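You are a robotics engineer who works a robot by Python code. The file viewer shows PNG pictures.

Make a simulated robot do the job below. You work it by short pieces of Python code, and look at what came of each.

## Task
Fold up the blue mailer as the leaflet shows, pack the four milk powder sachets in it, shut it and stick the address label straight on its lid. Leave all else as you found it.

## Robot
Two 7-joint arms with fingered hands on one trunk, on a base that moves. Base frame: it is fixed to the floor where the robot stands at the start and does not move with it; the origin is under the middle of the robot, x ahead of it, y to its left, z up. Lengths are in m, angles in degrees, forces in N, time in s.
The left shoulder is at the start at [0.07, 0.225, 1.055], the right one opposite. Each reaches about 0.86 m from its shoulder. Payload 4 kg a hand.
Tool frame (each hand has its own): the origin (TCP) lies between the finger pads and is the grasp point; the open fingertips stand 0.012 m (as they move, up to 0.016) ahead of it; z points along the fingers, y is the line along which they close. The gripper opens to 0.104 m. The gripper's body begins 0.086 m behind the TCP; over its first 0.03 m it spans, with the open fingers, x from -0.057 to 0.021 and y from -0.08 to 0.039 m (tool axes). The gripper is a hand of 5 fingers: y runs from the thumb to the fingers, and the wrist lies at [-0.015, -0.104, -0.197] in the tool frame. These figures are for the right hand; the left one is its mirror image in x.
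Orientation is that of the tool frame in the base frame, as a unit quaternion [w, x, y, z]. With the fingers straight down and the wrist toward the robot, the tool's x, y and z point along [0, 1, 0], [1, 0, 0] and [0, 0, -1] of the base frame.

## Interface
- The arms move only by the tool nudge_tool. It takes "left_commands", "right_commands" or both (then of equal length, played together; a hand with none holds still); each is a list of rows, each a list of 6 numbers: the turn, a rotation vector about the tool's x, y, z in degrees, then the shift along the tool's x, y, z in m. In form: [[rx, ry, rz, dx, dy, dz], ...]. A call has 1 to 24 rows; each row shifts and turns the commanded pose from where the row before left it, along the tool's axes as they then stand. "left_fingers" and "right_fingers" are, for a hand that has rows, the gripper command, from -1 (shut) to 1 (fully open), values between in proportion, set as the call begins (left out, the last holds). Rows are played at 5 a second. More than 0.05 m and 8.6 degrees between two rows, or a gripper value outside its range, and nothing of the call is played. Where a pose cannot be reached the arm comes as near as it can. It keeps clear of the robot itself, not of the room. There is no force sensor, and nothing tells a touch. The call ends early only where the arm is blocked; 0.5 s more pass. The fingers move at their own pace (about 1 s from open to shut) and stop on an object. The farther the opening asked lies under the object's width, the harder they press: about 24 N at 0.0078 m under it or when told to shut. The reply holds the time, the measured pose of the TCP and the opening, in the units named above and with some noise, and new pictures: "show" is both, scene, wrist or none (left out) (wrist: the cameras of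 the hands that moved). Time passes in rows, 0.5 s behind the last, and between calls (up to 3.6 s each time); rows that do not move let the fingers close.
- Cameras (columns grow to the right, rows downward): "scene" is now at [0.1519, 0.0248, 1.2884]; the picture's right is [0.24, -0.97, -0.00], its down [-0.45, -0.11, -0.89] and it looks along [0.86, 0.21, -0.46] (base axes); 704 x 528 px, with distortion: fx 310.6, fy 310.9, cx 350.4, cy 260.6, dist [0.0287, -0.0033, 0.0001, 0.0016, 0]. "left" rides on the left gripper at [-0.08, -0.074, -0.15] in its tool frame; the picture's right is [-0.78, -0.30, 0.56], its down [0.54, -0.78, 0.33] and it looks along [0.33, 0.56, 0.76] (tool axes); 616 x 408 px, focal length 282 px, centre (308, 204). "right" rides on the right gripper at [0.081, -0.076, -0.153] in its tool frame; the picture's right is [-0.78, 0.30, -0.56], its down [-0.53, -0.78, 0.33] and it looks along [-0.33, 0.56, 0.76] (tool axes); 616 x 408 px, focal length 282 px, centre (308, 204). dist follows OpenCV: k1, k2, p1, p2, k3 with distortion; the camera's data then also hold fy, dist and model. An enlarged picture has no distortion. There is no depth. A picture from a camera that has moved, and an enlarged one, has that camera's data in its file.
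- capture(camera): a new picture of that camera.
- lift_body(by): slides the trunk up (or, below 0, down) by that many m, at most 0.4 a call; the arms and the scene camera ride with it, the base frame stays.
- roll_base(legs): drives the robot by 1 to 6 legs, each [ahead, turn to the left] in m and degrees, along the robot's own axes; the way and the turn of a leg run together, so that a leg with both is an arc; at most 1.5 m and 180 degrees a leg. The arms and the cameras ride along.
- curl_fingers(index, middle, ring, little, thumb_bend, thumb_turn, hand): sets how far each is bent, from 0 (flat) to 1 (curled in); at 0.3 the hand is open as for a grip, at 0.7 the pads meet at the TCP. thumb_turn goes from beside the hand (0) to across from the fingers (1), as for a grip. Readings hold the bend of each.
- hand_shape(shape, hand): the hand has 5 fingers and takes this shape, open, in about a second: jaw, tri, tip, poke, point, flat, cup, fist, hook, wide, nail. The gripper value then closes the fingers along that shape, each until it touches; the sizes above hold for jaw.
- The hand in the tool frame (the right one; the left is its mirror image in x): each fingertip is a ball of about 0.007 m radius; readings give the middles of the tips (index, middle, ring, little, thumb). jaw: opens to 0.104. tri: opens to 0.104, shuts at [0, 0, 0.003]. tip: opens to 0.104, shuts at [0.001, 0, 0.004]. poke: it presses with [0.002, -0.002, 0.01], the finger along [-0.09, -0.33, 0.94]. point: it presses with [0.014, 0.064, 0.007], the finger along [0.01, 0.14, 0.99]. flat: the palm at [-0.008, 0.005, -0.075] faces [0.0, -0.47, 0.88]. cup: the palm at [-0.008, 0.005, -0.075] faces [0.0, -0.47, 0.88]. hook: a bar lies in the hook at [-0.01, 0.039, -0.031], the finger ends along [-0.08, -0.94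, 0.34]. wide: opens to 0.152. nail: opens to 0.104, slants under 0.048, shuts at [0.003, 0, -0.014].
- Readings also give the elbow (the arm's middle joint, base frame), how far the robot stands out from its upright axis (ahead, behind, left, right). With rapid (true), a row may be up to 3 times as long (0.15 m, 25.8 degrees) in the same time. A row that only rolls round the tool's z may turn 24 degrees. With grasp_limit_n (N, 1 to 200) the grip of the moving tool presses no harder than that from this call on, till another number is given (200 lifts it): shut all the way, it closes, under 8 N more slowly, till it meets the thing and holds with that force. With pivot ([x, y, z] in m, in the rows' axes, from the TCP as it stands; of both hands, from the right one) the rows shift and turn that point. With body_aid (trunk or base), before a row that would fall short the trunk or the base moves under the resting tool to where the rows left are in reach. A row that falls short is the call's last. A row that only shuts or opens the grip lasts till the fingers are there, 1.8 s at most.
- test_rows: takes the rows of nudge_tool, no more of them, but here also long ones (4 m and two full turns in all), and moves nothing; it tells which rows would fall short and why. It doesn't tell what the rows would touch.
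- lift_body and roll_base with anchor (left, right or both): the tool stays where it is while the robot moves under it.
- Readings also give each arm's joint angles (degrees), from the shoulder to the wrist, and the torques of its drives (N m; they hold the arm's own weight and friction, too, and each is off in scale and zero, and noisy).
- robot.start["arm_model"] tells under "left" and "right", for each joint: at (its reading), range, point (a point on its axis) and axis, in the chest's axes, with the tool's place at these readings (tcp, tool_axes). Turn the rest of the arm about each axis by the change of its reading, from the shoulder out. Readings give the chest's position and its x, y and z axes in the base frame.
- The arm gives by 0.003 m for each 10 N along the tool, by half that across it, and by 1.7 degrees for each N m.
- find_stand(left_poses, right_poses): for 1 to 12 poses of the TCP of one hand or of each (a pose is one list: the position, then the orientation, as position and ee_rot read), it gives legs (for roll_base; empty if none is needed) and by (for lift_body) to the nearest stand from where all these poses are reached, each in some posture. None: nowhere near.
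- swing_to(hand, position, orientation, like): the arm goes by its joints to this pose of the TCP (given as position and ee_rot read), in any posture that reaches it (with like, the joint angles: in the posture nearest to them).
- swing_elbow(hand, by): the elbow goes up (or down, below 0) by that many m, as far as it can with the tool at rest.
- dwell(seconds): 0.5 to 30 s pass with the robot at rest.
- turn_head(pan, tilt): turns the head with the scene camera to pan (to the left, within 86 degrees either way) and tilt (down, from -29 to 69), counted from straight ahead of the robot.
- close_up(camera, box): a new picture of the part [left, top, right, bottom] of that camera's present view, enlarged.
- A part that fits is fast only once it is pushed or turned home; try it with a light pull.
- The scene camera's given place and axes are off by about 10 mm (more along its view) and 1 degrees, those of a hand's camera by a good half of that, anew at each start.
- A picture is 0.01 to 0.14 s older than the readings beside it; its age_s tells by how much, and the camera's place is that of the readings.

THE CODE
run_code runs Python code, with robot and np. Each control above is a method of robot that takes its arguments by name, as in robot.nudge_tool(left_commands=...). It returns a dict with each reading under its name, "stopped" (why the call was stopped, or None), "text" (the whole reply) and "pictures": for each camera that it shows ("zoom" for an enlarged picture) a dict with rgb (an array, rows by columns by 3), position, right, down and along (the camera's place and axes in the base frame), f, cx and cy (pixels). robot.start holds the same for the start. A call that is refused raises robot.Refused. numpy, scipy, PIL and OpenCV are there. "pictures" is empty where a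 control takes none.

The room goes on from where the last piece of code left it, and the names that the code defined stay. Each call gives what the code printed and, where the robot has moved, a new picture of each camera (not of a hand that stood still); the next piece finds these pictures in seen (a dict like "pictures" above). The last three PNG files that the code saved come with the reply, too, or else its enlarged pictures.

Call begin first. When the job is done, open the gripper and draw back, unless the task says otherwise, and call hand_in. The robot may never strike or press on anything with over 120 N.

Request:
begin()

```text
The code runs in /workdir/runs/start0.
time: 0.0
left_position: [0.4726, 0.2487, 1.0277]
left_ee_rot: [0.0, 0.707, 0.708, -0.001]
left_width: 0.1039
left_shape: jaw
left_bend: [0.3, 0.3, 0.3, 0.3, 0.3, 0.97]
left_fingertips: [[-0.0059, 0.0583, 0.0036], [0.0107, 0.0591, 0.0034], [0.0277, 0.0605, 0.0001], [0.0419, 0.0561, -0.0189], [0.0004, -0.0592, 0.0023]]
left_joint angles: [73.3, 49.6, -32.1, 121.9, 67.3, -115.2, 50.2]
left_joint torques: [7.72, 1.47, 5.64, -0.53, -0.5, 0.39, 0.15]
left_elbow: [0.2872, 0.4695, 1.0082]
right_position: [0.4638, -0.5205, 0.9462]
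right_ee_rot: [-0.001, 0.707, 0.707, -0.001]
right_width: 0.1038
right_shape: jaw
right_bend: [0.3, 0.3, 0.3, 0.3, 0.3, 0.97]
right_fingertips: [[0.0062, 0.059, 0.0032], [-0.0106, 0.0592, 0.0031], [-0.0274, 0.0595, 0.0002], [-0.0424, 0.0568, -0.019], [-0.0005, -0.0587, 0.0021]]
right_joint angles: [11.6, 71.0, 23.1, 102.2, 72.5, -90.2, 4.3]
right_joint torques: [8.16, 16.51, 5.67, 2.68, 0.25, 0.8, 0.3]
right_elbow: [0.1082, -0.5372, 0.9604]
trunk travel left (down, up): [-0.55, 0.39]
robot x, y, heading: [0.0011, -0.0004, 0.0]
stands out: [0.55, 0.27, 0.55, 0.606]
chest position: [0.0002, -0.0004, 1.056]
chest axes: [[1.0, 0.0, -0.0001], [0.0, 1.0, 0.0001], [0.0001, -0.0001, 1.0]]
head pan, tilt: [13.7, 27.6]
at 0 s; pictures: scene, right, left
```

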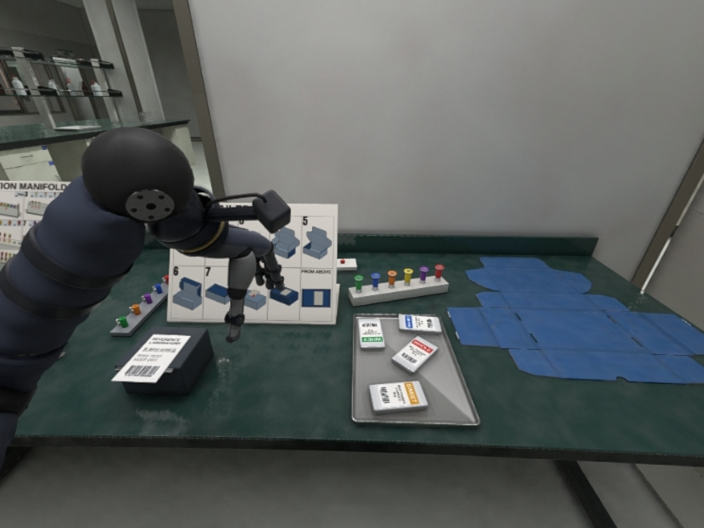

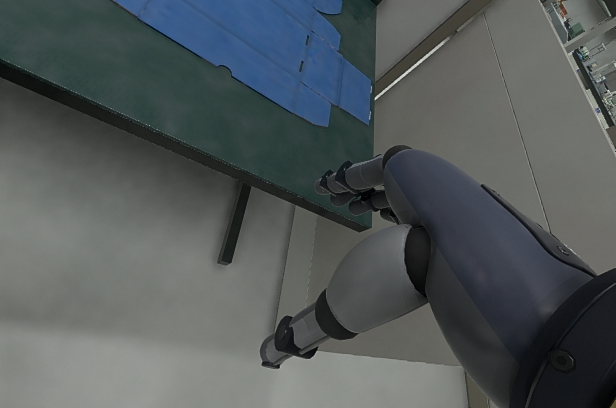

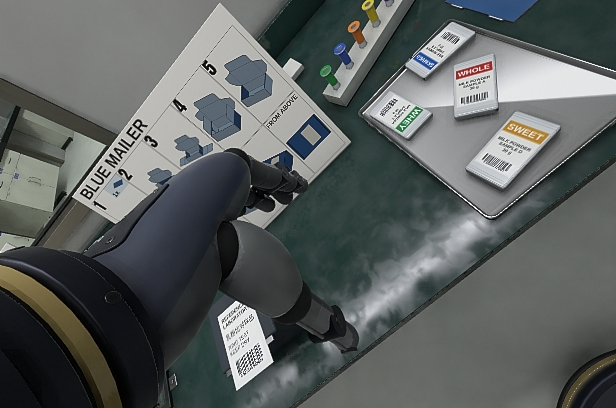

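```python
import json
print({k:(v if k not in('pictures','text') else None) for k,v in robot.start.items()})
for c,p in robot.start['pictures'].items():
    print(c,{k:v for k,v in p.items() if k!='rgb'})
r=robot.close_up(camera='scene',box=[160,190,360,340])
r=robot.close_up(camera='left',box=[60,0,380,240])
```

```text
{'stopped': None, 'text': None, 'time': 0.0, 'left_position': [0.4726, 0.2487, 1.0277], 'left_ee_rot': [0.0, 0.707, 0.708, -0.001], 'left_width': 0.1039, 'left_shape': 'jaw', 'left_bend': [0.3, 0.3, 0.3, 0.3, 0.3, 0.97], 'left_fingertips': [[-0.0059, 0.0583, 0.0036], [0.0107, 0.0591, 0.0034], [0.0277, 0.0605, 0.0001], [0.0419, 0.0561, -0.0189], [0.0004, -0.0592, 0.0023]], 'left_joint angles': [73.3, 49.6, -32.1, 121.9, 67.3, -115.2, 50.2], 'left_joint torques': [7.72, 1.47, 5.64, -0.53, -0.5, 0.39, 0.15], 'left_elbow': [0.2872, 0.4695, 1.0082], 'right_position': [0.4638, -0.5205, 0.9462], 'right_ee_rot': [-0.001, 0.707, 0.707, -0.001], 'right_width': 0.1038, 'right_shape': 'jaw', 'right_bend': [0.3, 0.3, 0.3, 0.3, 0.3, 0.97], 'right_fingertips': [[0.0062, 0.059, 0.0032], [-0.0106, 0.0592, 0.0031], [-0.0274, 0.0595, 0.0002], [-0.0424, 0.0568, -0.019], [-0.0005, -0.0587, 0.0021]], 'right_joint angles': [11.6, 71.0, 23.1, 102.2, 72.5, -90.2, 4.3], 'right_joint torques': [8.16, 16.51, 5.67, 2.68, 0.25, 0.8, 0.3], 'right_elbow': [0.1082, -0.5372, 0.9604], 'trunk travel left (down, up)': [-0.55, 0.39], 'robot x, y, heading': [0.0011, -0.0004, 0.0], 'stands out': [0.55, 0.27, 0.55, 0.606], 'chest position': [0.0002, -0.0004, 1.056], 'chest axes': [[1.0, 0.0, -0.0001], [0.0, 1.0, 0.0001], [0.0001, -0.0001, 1.0]], 'head pan, tilt': [13.7, 27.6], 'pictures': None, 'arm_model': {'left': {'at': [73.32, 49.63, -32.14, 121.92, 67.26, -115.17, 50.23], 'range': [[-66.0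, 170.0], [-23.0, 147.0], [-147.0, 147.0], [2.0, 144.0], [-164.0, 164.0], [-115.0, 115.0], [-172.0, 172.0]], 'point': [[0.0699, 0.1551, 0.0001], [0.0699, 0.2251, 0.0001], [0.1313, 0.3005, -0.0183], [0.2873, 0.4696, -0.0474], [0.3251, 0.4099, 0.0251], [0.3688, 0.2633, 0.1701], [0.4019, 0.2634, 0.1262]], 'axis': [[0.0, -1.0, 0.0001], [0.2869, 0.0001, 0.958], [-0.6205, -0.7618, 0.1859], [0.4654, -0.5486, -0.6946], [-0.2076, 0.6953, -0.6881], [-0.6136, -0.6404, -0.4619], [-0.6012, -0.0003, 0.7991]], 'slides': [False, False, False, False, False, False, False], 'tcp': [0.4731, 0.2484, -0.0272], 'tool_axes': [[-0.0009, 1.0, -0.0003], [1.0, 0.0009, -0.0008], [-0.0008, -0.0003, -1.0]]}, 'right': {'at': [11.56, 70.99, 23.13, 102.24, 72.54, -90.23, 4.32], 'range': [[-66.0, 170.0], [-23.0, 147.0], [-147.0, 147.0], [2.0, 144.0], [-164.0, 164.0], [-115.0, 115.0], [-172.0, 172.0]], 'point': [[0.0699, -0.1549, 0.0001], [0.0699, -0.2249, 0.0001], [0.0763, -0.3185, -0.0315], [0.1079, -0.5395, -0.0942], [0.1915, -0.551, -0.0383], [0.3588, -0.5351, 0.089], [0.3919, -0.5351, 0.045]], 'axis': [[0.0, -1.0, 0.0001], [-0.9797, 0.0, -0.2006], [0.0653, -0.9455, -0.319], [-0.5592, -0.2995, 0.773], [0.7938, 0.0755, 0.6035], [0.0603, -0.9971, 0.0454], [0.6019, 0.0, -0.7985]], 'slides': [False, False, False, False, False, False, False], 'tcp': [0.4633, -0.5201, -0.1083], 'tool_axes': [[-0.0001, 1.0, -0.0001], [1.0, 0.0001, 0.0002], [0.0002, -0.0001, -1.0]]}}}
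scene {'position': array([0.1519, 0.0248, 1.2884]), 'right': array([ 2.368e-01, -9.716e-01, -1.000e-04]), 'down': array([-0.4508, -0.1098, -0.8859]), 'along': array([ 0.8607,  0.2098, -0.464 ]), 'f': 310.6, 'cx': 350.4, 'cy': 260.6, 'fy': 310.9, 'dist': array([ 0.0287, -0.0033,  0.0001,  0.0016,  0.    ]), 'model': 'radial', 'age_s': 0.039}
right {'position': array([ 0.3857, -0.4404,  1.0978]), 'right': array([ 0.2962, -0.7757,  0.5572]), 'down': array([-0.7766, -0.5351, -0.3323]), 'along': array([ 0.556 , -0.3344, -0.7609]), 'f': 282.2, 'cx': 308.0, 'cy': 204.0, 'age_s': 0.032}
left {'position': array([0.4001, 0.168 , 1.1786]), 'right': array([-0.2955, -0.776 , -0.5571]), 'down': array([-0.7784,  0.5337, -0.3304]), 'along': array([ 0.5538,  0.3362, -0.7619]), 'f': 282.2, 'cx': 308.0, 'cy': 204.0, 'age_s': 0.027}
at 0 s; pictures: 002_zoom.png, 003_zoom.png
```

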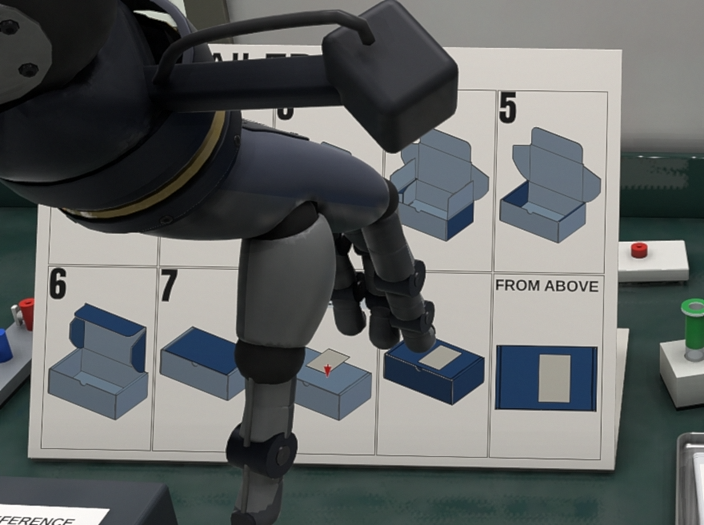

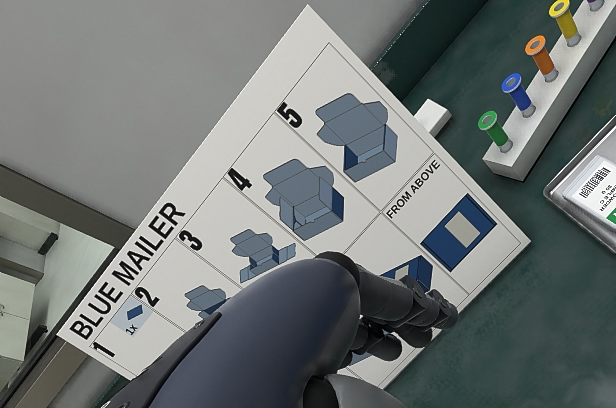

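```python
import numpy as np, cv2
from scipy.spatial.transform import Rotation as Rot, Slerp
from PIL import Image
np.set_printoptions(precision=4,suppress=True,linewidth=160)
S={'last':robot.start}
def q2R(q): return Rot.from_quat([q[1],q[2],q[3],q[0]]).as_matrix()
def R2q(R):
    q=Rot.from_matrix(R).as_quat(); return [float(q[3]),float(q[0]),float(q[1]),float(q[2])]
def upd(r):
    if 'left_position' in r: S['last']=r
    if r.get('stopped'): print('STOPPED:',r['stopped'])
    return r
def pose(h):
    r=S['last']; return np.array(r[h+'_position']),q2R(r[h+'_ee_rot'])
CMD={}
def cmd(h):
    return CMD.get(h) or pose(h)
def mkrows(p0,R0,p1,R1,n):
    rows=[]; rv=Rot.from_matrix(R0.T@R1).as_rotvec()
    R=R0; 
    for i in range(n):
        d=R.T@((p1-p0)/n)
        rows.append([float(x) for x in list(np.degrees(rv/n))+list(d)])
        R=R@Rot.from_rotvec(rv/n).as_matrix()
    return rows
def nsteps(p0,R0,p1,R1,step,ang):
    a=np.degrees(np.linalg.norm(Rot.from_matrix(R0.T@R1).as_rotvec()))
    return int(max(1,np.ceil(np.linalg.norm(p1-p0)/step-1e-9),np.ceil(a/ang-1e-9)))
RD=np.array([[0,1,0],[1,0,0],[0,0,-1.]]).T
def st(h=None):
    r=S['last']
    for hh in ([h] if h else ['left','right']):
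        p,R=pose(hh)
        print(hh,'p',p,'x',R[:,0].round(2),'y',R[:,1].round(2),'z',R[:,2].round(2),'w',r[hh+'_width'],'q',r[hh+'_joint angles'])
def move(h,p=None,R=None,step=0.04,ang=8,g=None,**kw):
    p0,R0=pose(h)
    p=p0 if p is None else np.array(p,float); R=R0 if R is None else R
    n=nsteps(p0,R0,p,R,step,ang); rows=mkrows(p0,R0,p,R,n)
    for i in range(0,n,24):
        a={h+'_commands':rows[i:i+24]}
        if g is not None: a[h+'_fingers']=g
        r=upd(robot.nudge_tool(**a,**kw))
        if r.get('stopped'): break
    return r
r=move('left',[0.36,0.46,1.03])
st(); print(r['text'])
r=robot.close_up(camera='scene',box=[160,195,350,335])
```

```text
left p [0.3598 0.4595 1.0303] x [ 0.  1. -0.] y [1. 0. 0.] z [ 0. -0. -1.] w 0.1039 q [69.6, 110.6, -40.5, 119.8, 102.4, -76.3, 15.9]
right p [ 0.4637 -0.5204  0.9464] x [0. 1. 0.] y [ 1.  0. -0.] z [-0.  0. -1.] w 0.1038 q [11.8, 71.1, 23.0, 102.1, 72.7, -90.3, 4.4]
time: 1.7
left_position: [0.3598, 0.4595, 1.0303]
left_ee_rot: [0.001, 0.707, 0.707, -0.001]
left_width: 0.1039
left_shape: jaw
left_bend: [0.3, 0.3, 0.3, 0.3, 0.3, 0.97]
left_fingertips: [[-0.0059, 0.0583, 0.0036], [0.0107, 0.0591, 0.0034], [0.0277, 0.0605, 0.0001], [0.0419, 0.0561, -0.0189], [0.0004, -0.0592, 0.0023]]
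left_joint angles: [69.6, 110.6, -40.5, 119.8, 102.4, -76.3, 15.9]
left_joint torques: [0.48, 3.32, 7.27, -1.6, -0.23, 0.54, 0.19]
left_elbow: [-0.0215, 0.5377, 1.106]
right_position: [0.4637, -0.5204, 0.9464]
right_ee_rot: [-0.001, 0.707, 0.707, -0.001]
right_width: 0.1038
right_shape: jaw
right_bend: [0.3, 0.3, 0.3, 0.3, 0.3, 0.97]
right_fingertips: [[0.0062, 0.059, 0.0032], [-0.0106, 0.0592, 0.0031], [-0.0274, 0.0595, 0.0002], [-0.0424, 0.0568, -0.019], [-0.0005, -0.0587, 0.0021]]
right_joint angles: [11.8, 71.1, 23.0, 102.1, 72.7, -90.3, 4.4]
right_joint torques: [7.7, 16.14, 5.81, 3.0, 0.16, 0.78, 0.31]
right_elbow: [0.1082, -0.5372, 0.9604]
left joints allow a turn about the tool's z of: [90.0, -50.0]
trunk travel left (down, up): [-0.55, 0.39]
robot x, y, heading: [0.0011, -0.0004, 0.0]
stands out: [0.54, 0.27, 0.608, 0.606]
chest position: [-0.0002, 0.0008, 1.054]
chest axes: [[1.0, -0.0001, 0.0], [0.0001, 1.0, -0.0002], [0.0, 0.0002, 1.0]]
head pan, tilt: [13.7, 27.6]
at 2 s; pictures: scene, left, 005_zoom.png
```

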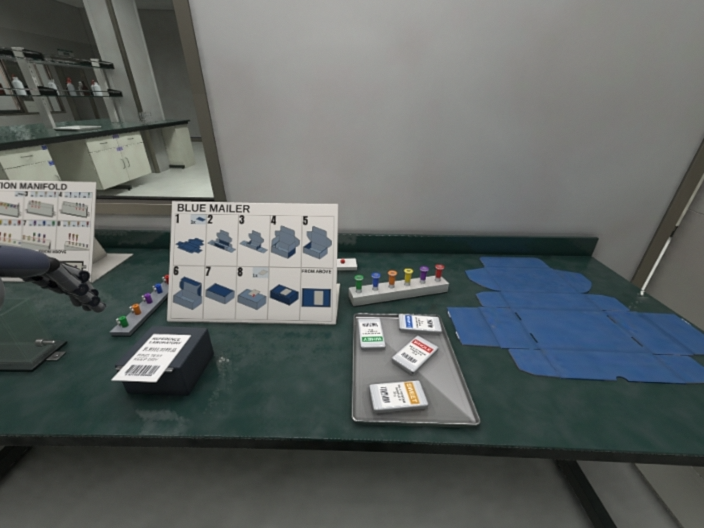

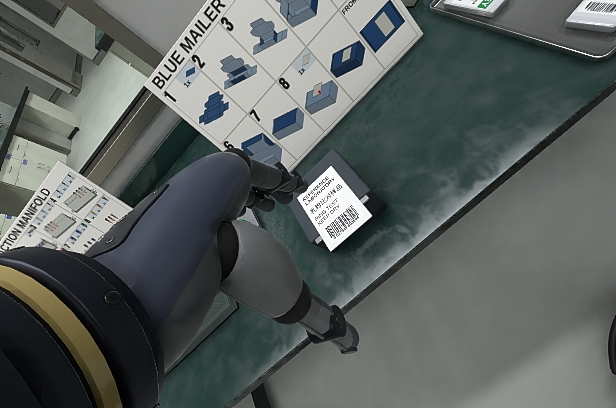

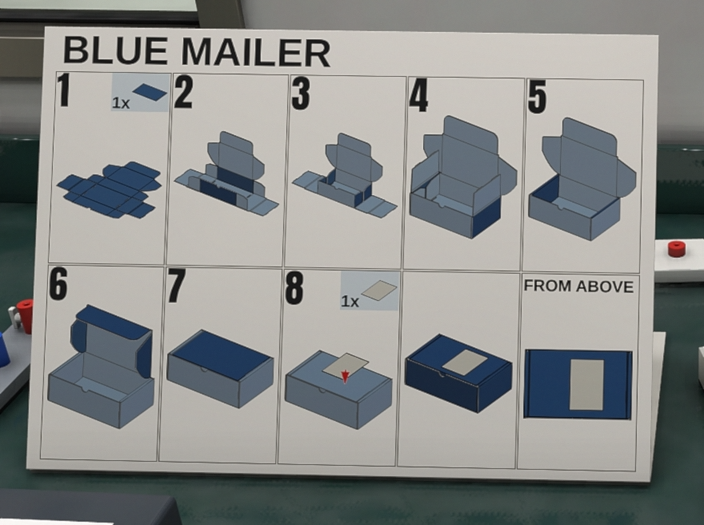

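```python
def save(name,img): Image.fromarray(img).save(name)
def zoom(cam,box,name=None):
    r=robot.close_up(camera=cam,box=[int(b) for b in box]); p=r['pictures']['zoom']
    if name: save(name,p['rgb'])
    return p
zoom('scene',[170,212,240,265],'a.png')
zoom('scene',[235,212,340,270],'b.png')
zoom('scene',[168,262,270,322],'c.png')
```

```text
at 2 s; pictures: a.png, b.png, c.png
```

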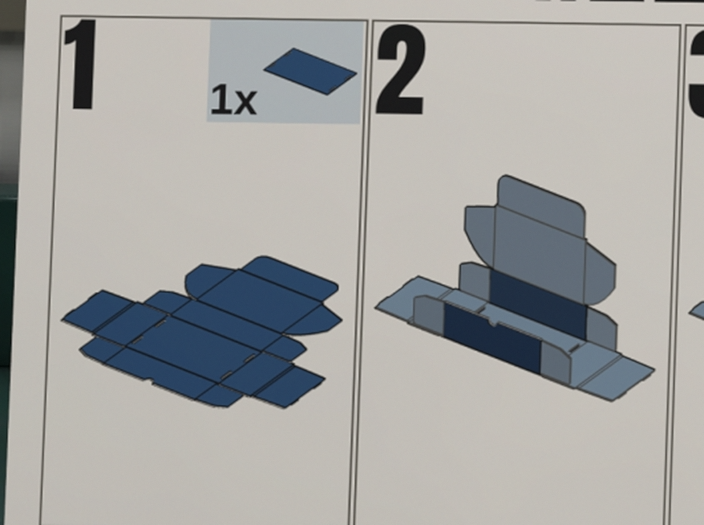

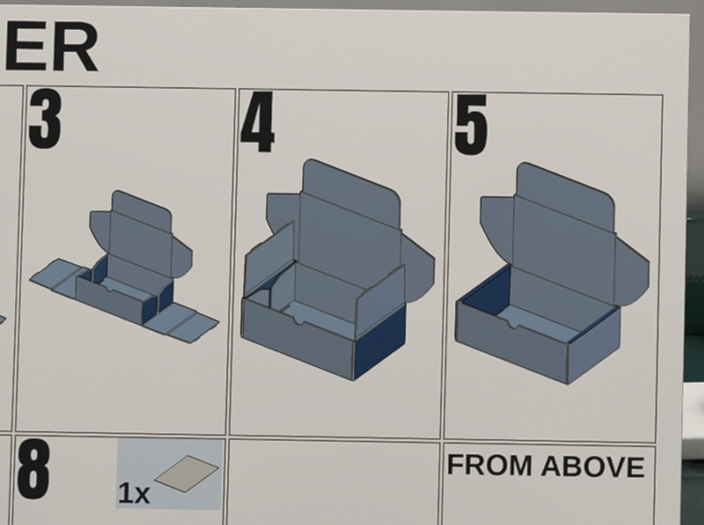

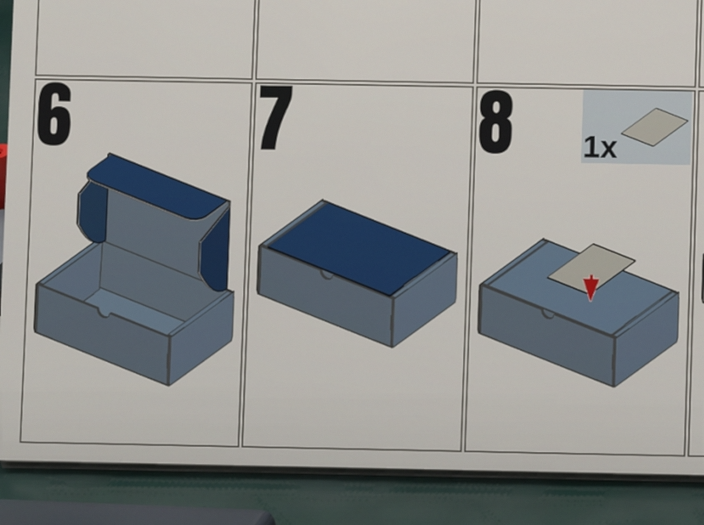

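```python
zoom('scene',[262,265,340,322],'a.png')
r=upd(robot.turn_head(pan=-20,tilt=35))
print({k:v for k,v in r['pictures']['scene'].items() if k!='rgb'})
P1=r['pictures']['scene']
```

```text
{'position': array([ 0.1445, -0.0342,  1.2742]), 'right': array([-0.3406, -0.9402,  0.    ]), 'down': array([-0.5389,  0.1952, -0.8194]), 'along': array([ 0.7704, -0.2791, -0.5732]), 'f': 310.6, 'cx': 350.4, 'cy': 260.6, 'fy': 310.9, 'dist': array([ 0.0287, -0.0033,  0.0001,  0.0016,  0.    ]), 'model': 'radial', 'age_s': 0.034}
at 3 s; pictures: scene, a.png
```

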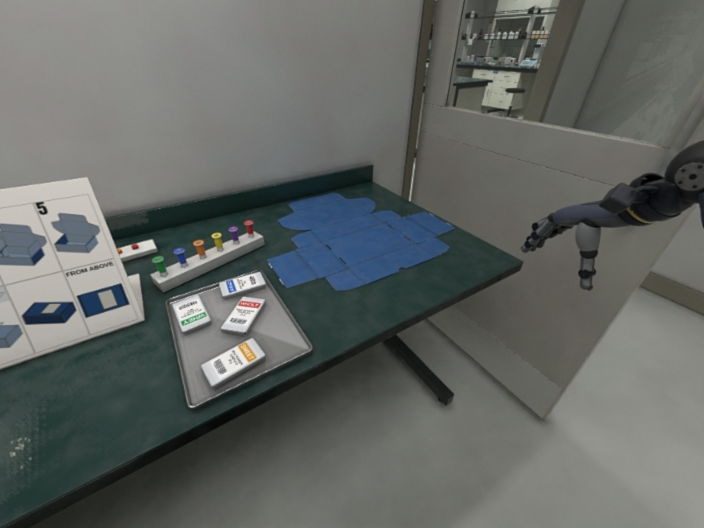

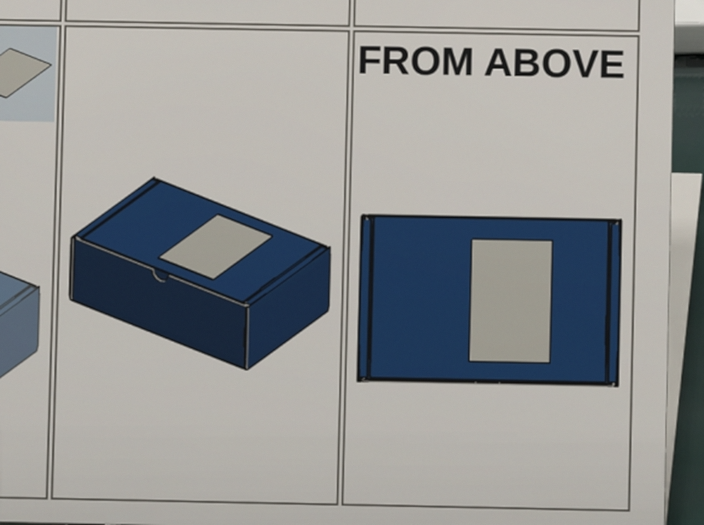

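```python
def ray(P,u,v):
    if 'dist' in P and P['dist'] is not None and np.any(P['dist']):
        K=np.array([[P['f'],0,P['cx']],[0,P.get('fy',P['f']),P['cy']],[0,0,1]])
        x,y=cv2.undistortPoints(np.array([[[u,v]]],float),K,np.array(P['dist'],float))[0,0]
    else:
        x=(u-P['cx'])/P['f']; y=(v-P['cy'])/P.get('fy',P['f'])
    d=np.array(P['right'])*x+np.array(P['down'])*y+np.array(P['along'])
    return np.array(P['position']),d/np.linalg.norm(d)
def onz(P,u,v,z):
    o,d=ray(P,u,v); return o+d*(z-o[2])/d[2]
def tri(obs):
    A=np.zeros((3,3));b=np.zeros(3);rs=[]
    for P,u,v in obs:
        o,d=ray(P,u,v);M=np.eye(3)-np.outer(d,d);A+=M;b+=M@o;rs.append((o,M))
    x=np.linalg.solve(A,b); return x,[round(float(np.linalg.norm(M@(x-o))),4) for o,M in rs]
def proj(P,X):
    X=np.atleast_2d(np.array(X,float))-np.array(P['position'])
    c=np.stack([X@P['right'],X@P['down'],X@P['along']],1)
    x=c[:,0]/c[:,2];y=c[:,1]/c[:,2]
    if 'dist' in P and P['dist'] is not None:
        k1,k2,p1,p2,k3=P['dist'];r2=x*x+y*y;f=1+k1*r2+k2*r2**2+k3*r2**3
        x,y=x*f+2*p1*x*y+p2*(r2+2*x*x),y*f+p1*(r2+2*y*y)+2*p2*x*y
    return np.stack([P['cx']+P['f']*x,P['cy']+P.get('fy',P['f'])*y],1)
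s0=robot.start['pictures']
print(tri([(s0['scene'],352,421),(s0['left'],490,218),(P1,188,408)]))
print(tri([(s0['scene'],359,279),(s0['left'],326,71),(P1,158,259)]))
print(tri([(s0['scene'],621,378),(s0['right'],224,68),(P1,402,267)]))
print(tri([(s0['right'],370,226),(P1,522,263)]))
Z1=zoom('scene',[255,170,475,310],'a.png')
print({k:v for k,v in Z1.items() if k!='rgb'})
```

```text
(array([0.5159, 0.1178, 0.7628]), [0.0077, 0.0028, 0.0076])
(array([0.8661, 0.182 , 0.8511]), [0.0074, 0.0053, 0.0056])
(array([ 0.7088, -0.3809,  0.8003]), [0.0026, 0.0025, 0.0005])
(array([ 0.627 , -0.683 ,  0.8015]), [0.0069, 0.0069])
{'position': array([ 0.1445, -0.0342,  1.2742]), 'right': array([-0.3406, -0.9402,  0.    ]), 'down': array([-0.5389,  0.1952, -0.8194]), 'along': array([ 0.7704, -0.2791, -0.5732]), 'f': 998.2, 'cx': 306.1, 'cy': 328.2, 'age_s': 0.034}
at 3 s; pictures: a.png
```

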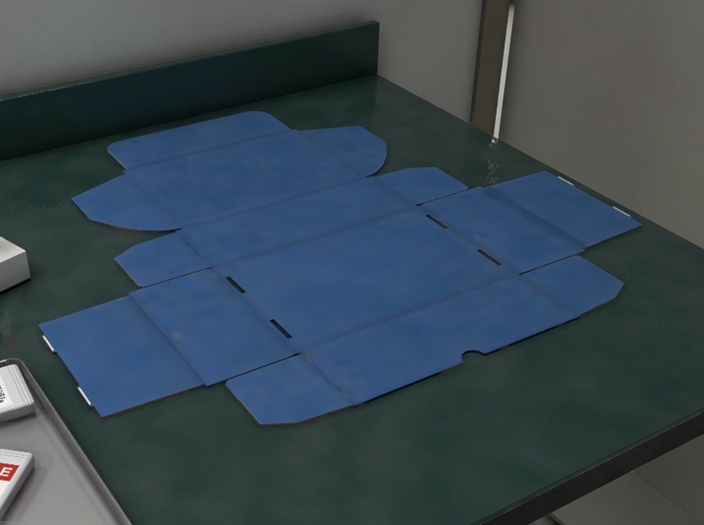

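```python
for n,(u,v) in dict(edge1=(18,527),edge2=(200,432),edge3=(522,263),backR=(372,182),backL=(130,237),trayFL=(188,408),trayFR=(312,349),trayBR=(263,270),trayBL=(166,301)).items(): print(n,onz(P1,u,v,0.8))
for n,(u,v) in dict(bFL=(302,353),bFR=(519,273),bBR=(418,206),bBL=(213,268),fwL=(355,405),fwR=(579,317),swFL=(205,386),swBL=(130,293),inFL=(101,416),inBL=(39,325),inFR=(642,226),inBR=(545,171),lidBL=(126,172),lidBR=(293,130),lidFL=(180,230),lidFR=(368,176),tuckL=(108,146),tuckR=(255,111),wingL=(72,199),earFL=(226,381),earFL2=(260,423)).items(): print(n,onz(Z1,u,v,0.8))
for n,(u,v) in dict(edge1=(20,436),edge2=(350,444),edge3=(700,456),lab1=(112,381),lab2=(156,383),lab3=(191,335),lab4=(153,334)).items(): print(n,onz(s0['scene'],u,v,0.8))
```

```text
edge1 [0.4015 0.2901 0.8   ]
edge2 [0.4424 0.0949 0.8   ]
edge3 [ 0.6193 -0.6819  0.8   ]
backR [ 1.2867 -0.5434  0.8   ]
backL [1.1178 0.3057 0.8   ]
trayFL [0.4884 0.1139 0.8   ]
trayFR [ 0.5327 -0.0975  0.8   ]
trayBR [ 0.8185 -0.0412  0.8   ]
trayBL [0.7744 0.1756 0.8   ]
bFL [ 0.7504 -0.2502  0.8   ]
bFR [ 0.7981 -0.4747  0.8   ]
bBR [ 0.9449 -0.4437  0.8   ]
bBL [ 0.9002 -0.2181  0.8   ]
fwL [ 0.6754 -0.2654  0.8   ]
fwR [ 0.719  -0.4868  0.8   ]
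swFL [ 0.7356 -0.1661  0.8   ]
swBL [ 0.8846 -0.1388  0.8   ]
inFL [ 0.7272 -0.0847  0.8   ]
inBL [ 0.862  -0.0576  0.8   ]
inFR [ 0.8335 -0.6307  0.8   ]
inBR [ 0.9706 -0.6052  0.8   ]
lidBL [ 1.1208 -0.1834  0.8   ]
lidBR [ 1.1632 -0.3871  0.8   ]
lidFL [ 0.9786 -0.207   0.8   ]
lidFR [ 1.0241 -0.4226  0.8   ]
tuckL [ 1.1926 -0.1776  0.8   ]
tuckR [ 1.2313 -0.3625  0.8   ]
wingL [ 1.0784 -0.1193  0.8   ]
earFL [ 0.7361 -0.1829  0.8   ]
earFL2 [ 0.6798 -0.1924  0.8   ]
edge1 [0.3417 0.6193 0.8   ]
edge2 [0.4489 0.0981 0.8   ]
edge3 [ 0.5644 -0.4179  0.8   ]
lab1 [0.4627 0.575  0.8   ]
lab2 [0.4775 0.4891 0.8   ]
lab3 [0.6102 0.5167 0.8   ]
lab4 [0.5932 0.6043 0.8   ]
at 3 s; pictures: none, as the robot has not moved
```

```python
th=np.radians(12.5); RT=np.array([[np.cos(th),-np.sin(th),0],[np.sin(th),np.cos(th),0],[0,0,1]])
for n,(u,v) in dict(door1=(545,418),door2=(428,318),foot=(447,403),foot2=(385,345)).items(): print(n,RT.T@onz(P1,u,v,0.0))
r=upd(robot.turn_head(pan=-60,tilt=50)); P2=r['pictures']['scene']; save('a.png',P2['rgb'])
r=upd(robot.turn_head(pan=0,tilt=69)); P3=r['pictures']['scene']
```

```text
door1 [ 0.2924 -1.1109  0.    ]
door2 [ 0.9598 -1.108   0.    ]
foot [ 0.548  -0.8191  0.    ]
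foot2 [ 0.9371 -0.7855  0.    ]
at 6 s; pictures: scene, a.png
```

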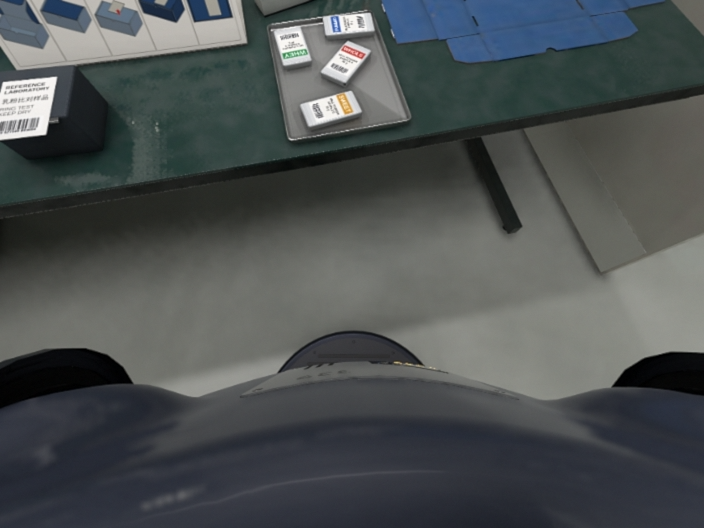

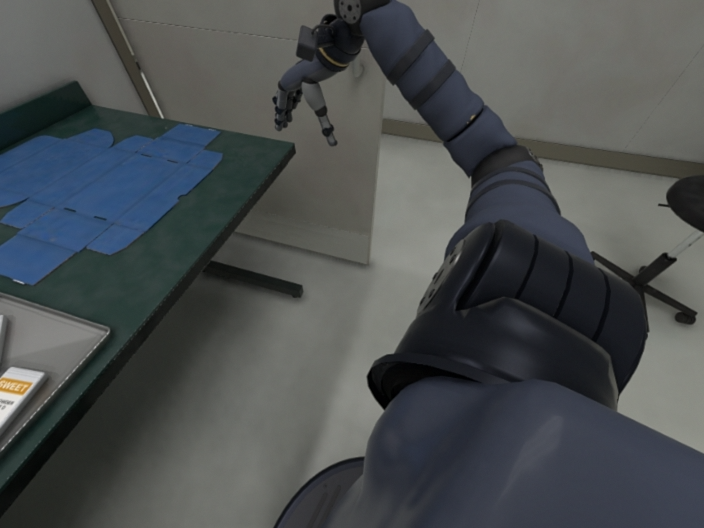

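```python
for n,(u,v) in dict(stool=(645,283),stool2=(592,253),stool3=(686,320),door=(368,265)).items(): print(n,RT.T@onz(P2,u,v,0.0))
r=upd(robot.lift_body(by=0.22)); st()
move('right',[0.40,-0.30,1.12]); move('left',[0.40,0.30,1.12]); st()
print(S['last']['stands out'],S['last']['left_elbow'],S['last']['right_elbow'])
r=upd(robot.turn_head(pan=-80,tilt=45)); P4=r['pictures']['scene']
```

```text
stool [-1.0095 -1.3915  0.    ]
stool2 [-0.8055 -1.5305  0.    ]
stool3 [-1.1204 -1.2163  0.    ]
door [ 0.2959 -1.0959  0.    ]
left p [0.3602 0.459  1.2494] x [-0.  1. -0.] y [ 1. -0. -0.] z [-0. -0. -1.] w 0.1039 q [70.3, 110.3, -40.8, 119.8, 102.1, -76.9, 16.1]
right p [ 0.465  -0.5209  1.1651] x [0. 1. 0.] y [ 1.  0. -0.] z [-0.  0. -1.] w 0.1038 q [11.7, 71.3, 23.0, 102.1, 72.8, -90.2, 4.4]
left p [0.3987 0.2996 1.12  ] x [-0.  1.  0.] y [1. 0. 0.] z [ 0.  0. -1.] w 0.1039 q [57.2, 87.1, -45.6, 142.0, 67.9, -77.1, 56.3]
right p [ 0.3978 -0.2988  1.1229] x [0. 1. 0.] y [1. 0. 0.] z [ 0.  0. -1.] w 0.1038 q [20.6, 66.9, 0.1, 142.5, 62.9, -97.3, 47.3]
[0.476, 0.27, 0.623, 0.608] [0.1051, 0.5525, 1.2678] [0.1357, -0.5291, 1.1615]
at 15 s; pictures: scene, right, left
```

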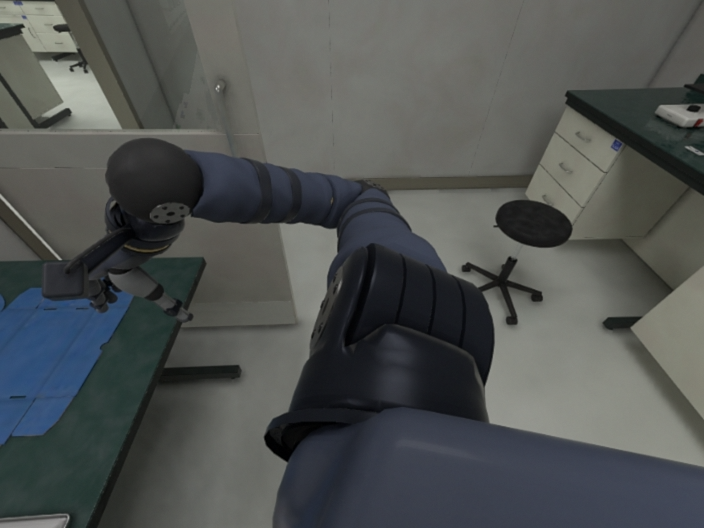

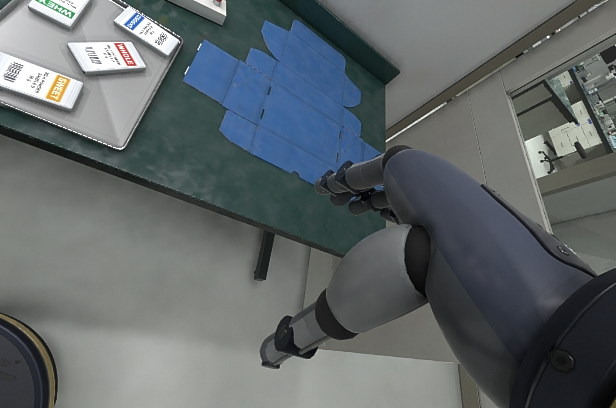

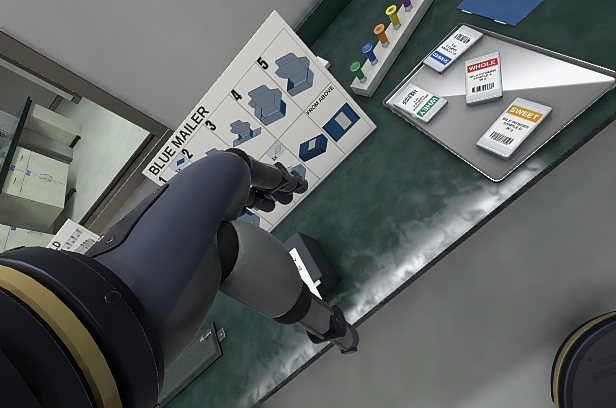

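```python
AM=robot.start['arm_model']
def fk_chest(h,q,full=False):
    m=AM[h]; R=np.eye(3); t=np.zeros(3); pts=[];axs=[]
    for i in range(7):
        a=np.array(m['axis'][i]);a=a/np.linalg.norm(a); p=np.array(m['point'][i])
        pts.append(R@p+t); axs.append(R@a)
        an=np.radians(q[i]-m['at'][i]); K=np.array([[0,-a[2],a[1]],[a[2],0,-a[0]],[-a[1],a[0],0]])
        Ri=np.eye(3)+np.sin(an)*K+(1-np.cos(an))*K@K
        t=R@(p-Ri@p)+t; R=R@Ri
    P=R@np.array(m['tcp'])+t; Rt=R@np.array(m['tool_axes']).T
    return (P,Rt,np.array(pts),np.array(axs)) if full else (P,Rt)
def chest():
    r=S['last']; return np.array(r['chest position']),np.array(r['chest axes']).T
def fk(h,q):
    c,C=chest(); P,R,pts,ax=fk_chest(h,q,True); return c+C@P,C@R,c+pts@C.T
for h in ['left','right']:
    P,R,pts=fk(h,S['last'][h+'_joint angles']); print(P,pose(h)[0],(R-pose(h)[1]).round(3).ravel(),pts[3],S['last'][h+'_elbow'])
r=upd(robot.swing_elbow(hand='right',by=-0.15)); r=upd(robot.swing_elbow(hand='left',by=-0.25)); st()
print(S['last']['stands out'],S['last']['left_elbow'],S['last']['right_elbow'])
```

```text
[0.4001 0.299  1.12  ] [0.4004 0.3007 1.1214] [ 0.001  0.     0.001  0.    -0.001  0.001  0.001  0.001 -0.   ] [0.1035 0.5533 1.2688] [0.1026, 0.5552, 1.272]
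[ 0.3981 -0.2997  1.1203] [ 0.398  -0.2983  1.121 ] [ 0.001  0.    -0.003 -0.    -0.001 -0.001 -0.001 -0.003 -0.   ] [ 0.1341 -0.5292  1.1598] [0.1357, -0.5291, 1.1615]
left p [0.4006 0.3004 1.1215] x [-0.  1. -0.] y [ 1.  0. -0.] z [ 0. -0. -1.] w 0.1039 q [22.5, 46.8, 7.0, 142.0, 53.8, -115.0, 35.4]
right p [ 0.3982 -0.2986  1.1206] x [0. 1. 0.] y [1. 0. 0.] z [ 0.  0. -1.] w 0.1037 q [22.5, 47.4, 6.7, 142.5, 54.3, -114.8, 36.1]
[0.477, 0.27, 0.547, 0.55] [0.1728, 0.4703, 1.0751] [0.1707, -0.4661, 1.0766]
at 18 s; pictures: scene
```

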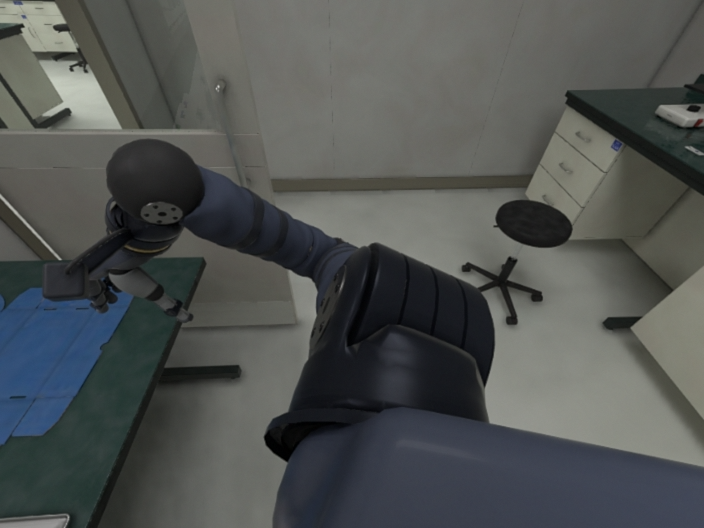

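```python
r=upd(robot.turn_head(pan=0,tilt=50))
r=upd(robot.roll_base(legs=[[0,-77.5],[0.48,0],[0,90],[0.08,0]]))
print(r['robot x, y, heading'],r['chest position']); st()
P5=r['pictures']['scene']; print({k:v for k,v in P5.items() if k!='rgb'})
```

```text
[0.1809, -0.4561, 11.8] [0.1837, -0.455, 1.275]
left p [ 0.5111 -0.0783  1.1189] x [-0.21  0.98  0.  ] y [ 0.98  0.21 -0.  ] z [-0. -0. -1.] w 0.1039 q [22.5, 47.0, 6.8, 142.0, 53.8, -114.7, 35.5]
right p [ 0.6349 -0.6647  1.1192] x [-0.21  0.98 -0.  ] y [ 0.98  0.21 -0.  ] z [-0. -0. -1.] w 0.1037 q [22.5, 47.4, 6.7, 142.4, 54.2, -114.6, 36.1]
{'position': array([ 0.3172, -0.4271,  1.4699]), 'right': array([ 0.2062, -0.9785,  0.    ]), 'down': array([-0.7522, -0.1586, -0.6396]), 'along': array([ 0.6258,  0.1319, -0.7687]), 'f': 310.6, 'cx': 350.4, 'cy': 260.6, 'fy': 310.9, 'dist': array([ 0.0287, -0.0033,  0.0001,  0.0016,  0.    ]), 'model': 'radial', 'age_s': 0.051}
at 31 s; pictures: scene, right, left
```

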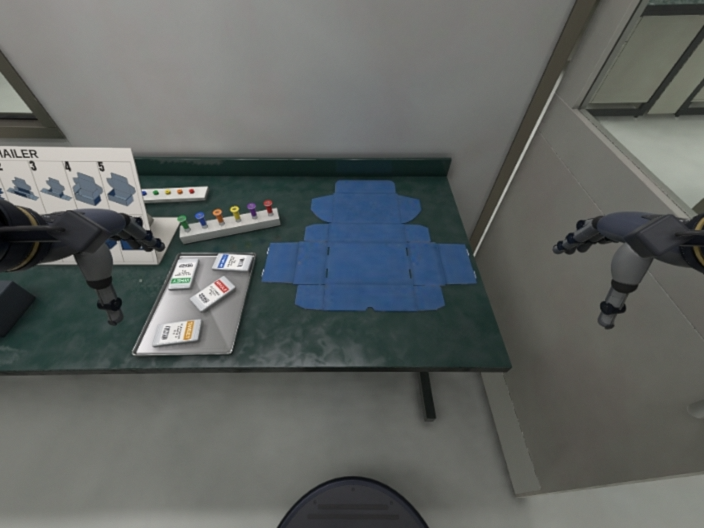

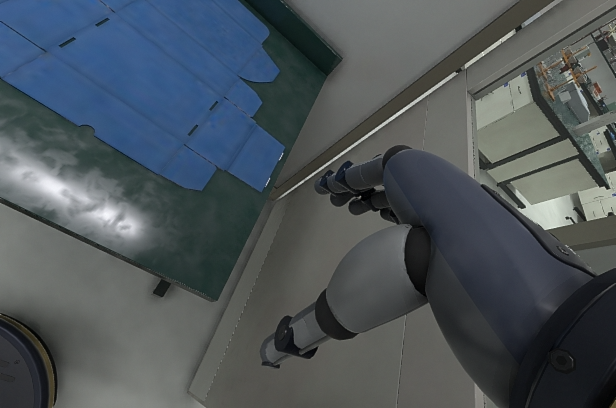

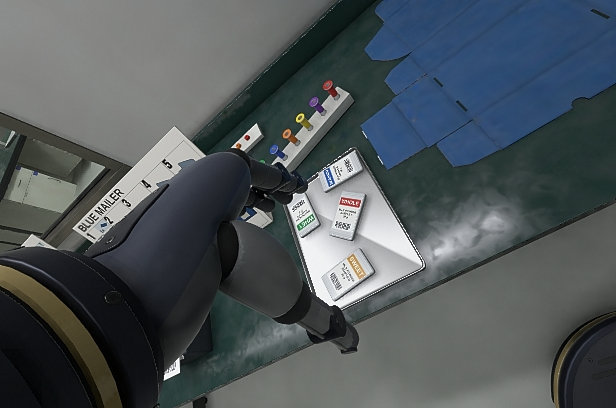

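```python
a=onz(P5,20,370,0.8);b=onz(P5,510,366,0.8);print(a,b,np.degrees(np.arctan2(*(b-a)[[1,0]]))+90)
Za=zoom('scene',[255,165,485,325],'a.png')
Zb=zoom('right',[0,0,300,200],'b.png')
Zc=zoom('left',[350,0,616,177],'c.png')
```

```text
[0.4216 0.3144 0.8   ] [ 0.6432 -0.7117  0.8   ] 12.190662927277813
at 31 s; pictures: a.png, b.png, c.png
```

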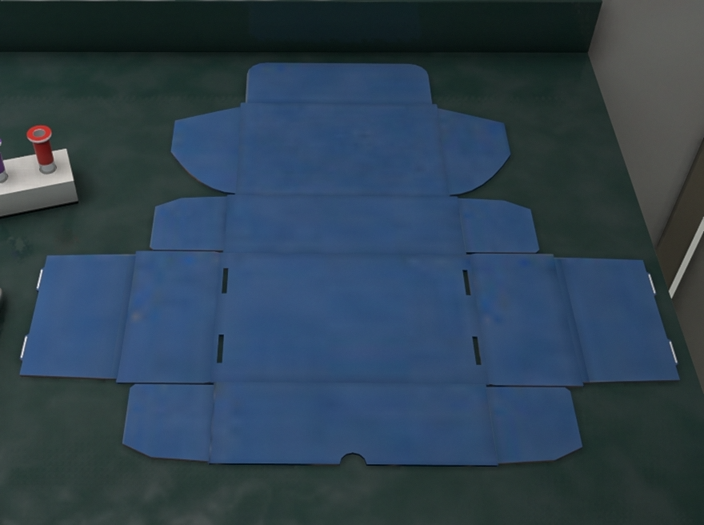

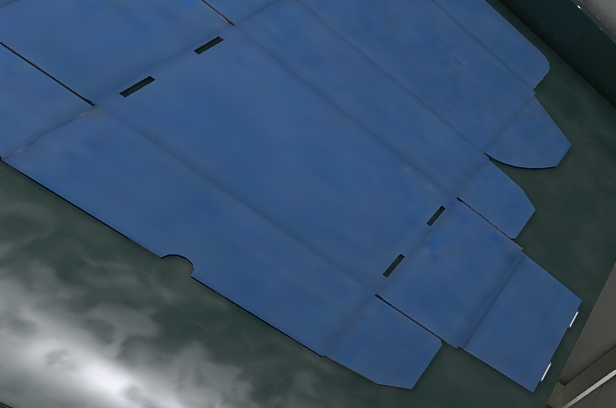

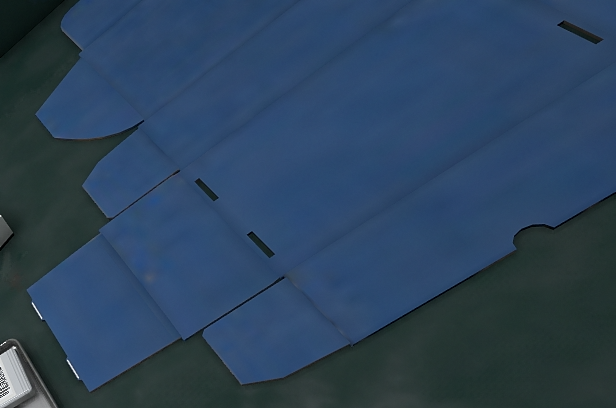

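```python
th=np.radians(12.0); RT=np.array([[np.cos(th),-np.sin(th),0],[np.sin(th),np.cos(th),0],[0,0,1]])
def W(P):
    if P.get('W'): return P
    Q=dict(P); Q['W']=True
    for k in ['position','right','down','along']: Q[k]=RT.T@np.array(P[k])
    return Q
def pose(h):
    r=S['last']; return RT.T@np.array(r[h+'_position']),RT.T@q2R(r[h+'_ee_rot'])
def chest():
    r=S['last']; return RT.T@np.array(r['chest position']),RT.T@np.array(r['chest axes']).T
def zoom(cam,box,name=None):
    r=robot.close_up(camera=cam,box=[int(b) for b in box]); p=W(r['pictures']['zoom'])
    if name: save(name,p['rgb'])
    return p
def cap(cam,name=None):
    r=robot.capture(camera=cam); p=W(r['pictures'][cam])
    if name: save(name,p['rgb'])
    return p
Za,Zb,Zc=W(Za),W(Zb),W(Zc)
pts={'slotLF':[(Za,220,348),(Zb,138,86),(Zc,260,244)],'slotLB':[(Za,224,280),(Zb,208,45),(Zc,206,189)],
'slotRF':[(Za,477,350),(Zb,394,265),(Zc,580,32)],'slotRB':[(Za,466,282),(Zb,436,215)],
'notchL':[(Za,341,463),(Zb,162,257),(Zc,514,247)],'notchR':[(Za,367,464),(Zb,193,276),(Zc,553,227)],
'fwL':[(Za,209,463),(Zb,1,159),(Zc,354,346)],'fwR':[(Za,497,465),(Zb,325,356)],
'inFL':[(Za,20,375),(Zc,90,391)],'inBL':[(Za,47,255),(Zc,27,290)],'inFR':[(Za,679,380),(Zb,533,392)],'inBR':[(Za,643,260),(Zb,582,301)],
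'swFL':[(Za,117,382),(Zc,184,340)],'swBL':[(Za,136,251),(Zc,100,231)],'swFR':[(Za,583,386),(Zb,458,348)],'swBR':[(Za,554,255),(Zb,522,249)],
'earFL':[(Za,123,443),(Zc,241,384)],'earFR':[(Za,581,447),(Zb,412,389)],'earBL':[(Za,154,207),(Zc,83,185)],'earBR':[(Za,532,209),(Zb,534,210)],
'wingL':[(Za,174,121),(Zc,36,114)],'wingR':[(Za,504,123),(Zb,571,145)],'bFL':[(Za,215,383),(Zb,93,104),(Zc,285,277)],'bFR':[(Za,487,385),(Zb,376,295)],'bBL':[(Za,223,251),(Zb,233,24),(Zc,179,171)],'bBR':[(Za,466,253),(Zb,457,198)]}
for k,o in pts.items(): print(k,*tri(o),onz(*o[0],0.8))
print(onz(W(P5),20,370,0.8),onz(W(P5),510,366,0.8),chest()[0])
```

```text
slotLF [ 0.7514 -0.4092  0.7804] [0.0091, 0.0049, 0.0054] [ 0.7352 -0.4202  0.8   ]
slotLB [ 0.831  -0.4099  0.7816] [0.0085, 0.0044, 0.0055] [ 0.8154 -0.4201  0.8   ]
slotRF [ 0.7548 -0.6404  0.7711] [0.0132, 0.0078, 0.0067] [ 0.7326 -0.6467  0.8   ]
slotRB [ 0.7917 -0.6405  0.8251] [0.001, 0.001] [ 0.8125 -0.6464  0.8   ]
notchL [ 0.6371 -0.5121  0.7745] [0.0128, 0.007, 0.0068] [ 0.6185 -0.523   0.8   ]
notchR [ 0.6371 -0.5345  0.7722] [0.0123, 0.0069, 0.0063] [ 0.6175 -0.5439  0.8   ]
fwL [ 0.6341 -0.4049  0.7797] [0.0101, 0.0055, 0.0055] [ 0.6187 -0.4168  0.8   ]
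fwR [ 0.6128 -0.6437  0.8154] [0.0049, 0.0049] [ 0.6164 -0.6483  0.8   ]
inFL [ 0.7368 -0.2343  0.7583] [0.0004, 0.0004] [ 0.7061 -0.2489  0.8   ]
inBL [ 0.8811 -0.2358  0.7605] [0.0026, 0.0026] [ 0.8476 -0.2492  0.8   ]
inFR [ 0.6709 -0.7931  0.8469] [0.0039, 0.0039] [ 0.6999 -0.8163  0.8   ]
inBR [ 0.7947 -0.794   0.849 ] [0.0001, 0.0001] [ 0.8401 -0.8185  0.8   ]
swFL [ 0.7358 -0.3215  0.7468] [0.0006, 0.0006] [ 0.6986 -0.3335  0.8   ]
swBL [ 0.8943 -0.3234  0.7516] [0.0029, 0.0029] [ 0.8527 -0.3339  0.8   ]
swFR [ 0.6771 -0.7214  0.83  ] [0.0038, 0.0038] [ 0.6937 -0.7326  0.8   ]
swBR [ 0.8106 -0.7202  0.8392] [0.0003, 0.0003] [ 0.8468 -0.7348  0.8   ]
earFL [ 0.6725 -0.334   0.7441] [0.0002, 0.0002] [ 0.6375 -0.3455  0.8   ]
earFR [ 0.623  -0.7097  0.8248] [0.0046, 0.0046] [ 0.6331 -0.7191  0.8   ]
earBL [ 0.9543 -0.3372  0.7566] [0.0025, 0.0025] [ 0.9132 -0.3456  0.8   ]
earBR [ 0.8677 -0.7095  0.8384] [0.0017, 0.0017] [ 0.9096 -0.7239  0.8   ]
wingL [ 1.0994 -0.3473  0.7528] [0.0039, 0.0039] [ 1.0473 -0.3552  0.8   ]
wingR [ 1.0052 -0.7041  0.8274] [0.0029, 0.0029] [ 1.0433 -0.715   0.8   ]
bFL [ 0.7124 -0.4055  0.7815] [0.0103, 0.0055, 0.0061] [ 0.6974 -0.4177  0.8   ]
bFR [ 0.6813 -0.6445  0.8241] [0.0028, 0.0028] [ 0.6949 -0.6506  0.8   ]
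bBL [ 0.869  -0.4063  0.781 ] [0.0095, 0.0051, 0.0068] [ 0.8526 -0.4175  0.8   ]
bBR [ 0.8275 -0.6449  0.8237] [0.0001, 0.0001] [ 0.8496 -0.6508  0.8   ]
[0.4777 0.2199 0.8   ] [ 0.4812 -0.8299  0.8   ] [ 0.0851 -0.4833  1.275 ]
at 31 s; pictures: none, as the robot has not moved
```

```python
def Rz(a): return Rot.from_euler('z',a,degrees=True).as_matrix()
def Ry(a): return Rot.from_euler('y',a,degrees=True).as_matrix()
def Rx(a): return Rot.from_euler('x',a,degrees=True).as_matrix()
def ori(yaw=0,pitch=0,roll=0,spin=0):
    # yaw about vertical; pitch>0 tips the fingers forward; roll>0 tips the fingers to the left
    return Rz(yaw)@Rx(roll)@Ry(-pitch)@RD@Rz(spin)
print(ori(0,30)[:,2],ori(0,0,30)[:,2])
move('right',[0.50,-0.70,1.10],ori(0,15)); move('left',[0.50,-0.25,1.10],ori(0,15))
r=upd(robot.roll_base(legs=[[0.09,0]])); print(chest()[0],r['robot x, y, heading']); st()
VIEWS=[]
def view(cam):
    robot.dwell(seconds=0.5); P=cap(cam); VIEWS.append((cam,P)); return P
for (p,o) in [([0.62,-0.74,1.0],ori(0,10)),([0.62,-0.70,1.02],ori(35,10)),([0.60,-0.66,1.0],ori(-20,0)),([0.72,-0.76,0.98],ori(20,-10,15)),([0.60,-0.72,0.97],ori(0,35))]:
    move('right',p,o); view('right'); st('right')
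move('right',[0.55,-0.78,1.08],ori(0,15))
for (p,o) in [([0.62,-0.32,1.0],ori(0,10)),([0.62,-0.36,1.02],ori(-35,10)),([0.60,-0.40,1.0],ori(20,0)),([0.72,-0.30,0.98],ori(-20,-10,-15)),([0.60,-0.34,0.97],ori(0,35))]:
    move('left',p,o); view('left'); st('left')
move('left',[0.55,-0.22,1.08],ori(0,15))
def sheet(ims,cols,name,scale=1.0):
    h=max(i.shape[0] for i in ims);w=max(i.shape[1] for i in ims);rows=(len(ims)+cols-1)//cols
    o=np.zeros((rows*h,cols*w,3),np.uint8)
    for k,i in enumerate(ims): o[k//cols*h:k//cols*h+i.shape[0],k%cols*w:k%cols*w+i.shape[1]]=i
    if scale!=1: o=cv2.resize(o,None,fx=scale,fy=scale,interpolation=cv2.INTER_AREA)
    save(name,o)
sheet([v[1]['rgb'] for v in VIEWS],3,'a.png',0.7)
```

```text
[ 0.5    0.    -0.866] [ 0.     0.5   -0.866]
[ 0.1683 -0.4837  1.2745] [0.2676, -0.4383, 12.0]
left p [ 0.5728 -0.1956  1.117 ] x [-0.  1. -0.] y [1.   0.   0.05] z [ 0.05 -0.   -1.  ] w 0.1039 q [21.4, 47.5, 4.2, 143.9, 50.7, -111.3, 37.5]
right p [ 0.5707 -0.7713  1.1189] x [-0.  1. -0.] y [1.   0.   0.03] z [ 0.03 -0.   -1.  ] w 0.1037 q [22.5, 48.0, 3.7, 143.7, 52.1, -112.3, 38.3]
right p [ 0.6206 -0.7405  0.9993] x [-0.  1.  0.] y [0.99 0.   0.17] z [ 0.17  0.   -0.99] w 0.1037 q [3.9, 46.5, -12.2, 137.8, 22.4, -81.3, 39.9]
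right p [ 0.6216 -0.6991  1.0201] x [-0.57  0.82  0.  ] y [0.81 0.56 0.18] z [ 0.14  0.1  -0.98] w 0.1037 q [10.2, 56.5, -13.1, 131.7, 56.5, -63.9, 9.3]
right p [ 0.6005 -0.6609  0.9985] x [ 0.34  0.94 -0.  ] y [ 0.94 -0.34  0.  ] z [ 0. -0. -1.] w 0.1037 q [32.2, 36.7, -45.5, 136.3, 16.1, -115.1, 72.5]
right p [ 0.7207 -0.76    0.9798] x [-0.33  0.9   0.27] y [ 0.91  0.38 -0.17] z [-0.25  0.19 -0.95] w 0.1037 q [38.5, 48.6, -30.1, 92.8, 71.2, -77.6, 6.4]
STOPPED: stopped in row 3 (right hand): the arm was blocked; the commanded pose is now the measured one
right p [ 0.7098 -0.7562  0.9782] x [-0.3   0.93  0.22] y [ 0.94  0.33 -0.11] z [-0.17  0.17 -0.97] w 0.1038 q [33.4, 51.5, -28.8, 100.6, 66.6, -72.7, 12.1]
left p [ 0.5808 -0.2036  1.1101] x [-0.  1. -0.] y [1.   0.   0.05] z [ 0.05 -0.   -1.  ] w 0.1039 q [21.6, 48.0, 0.5, 143.6, 48.7, -109.3, 39.1]
left p [ 0.6184 -0.3605  1.02  ] x [0.57 0.82 0.  ] y [ 0.81 -0.57  0.17] z [ 0.14 -0.1  -0.98] w 0.1039 q [21.2, 38.5, -27.0, 134.3, 39.3, -78.9, 17.3]
left p [ 0.6002 -0.4002  0.9994] x [-0.34  0.94 -0.01] y [0.94 0.34 0.  ] z [ 0.   -0.01 -1.  ] w 0.1039 q [12.7, -7.1, -31.6, 129.0, -30.7, -115.0, 32.2]
left p [ 0.7184 -0.2997  0.9808] x [ 0.33  0.91 -0.26] y [ 0.91 -0.38 -0.16] z [-0.25 -0.18 -0.95] w 0.1039 q [31.5, 18.2, -8.8, 98.0, 41.3, -98.9, 3.6]
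left p [ 0.6023 -0.34    0.9706] x [0. 1. 0.] y [ 0.82 -0.    0.57] z [ 0.57  0.   -0.82] w 0.1039 q [-21.5, 10.4, -21.3, 137.9, -30.0, -48.5, 29.9]
at 56 s; pictures: scene, right, left, a.png
```

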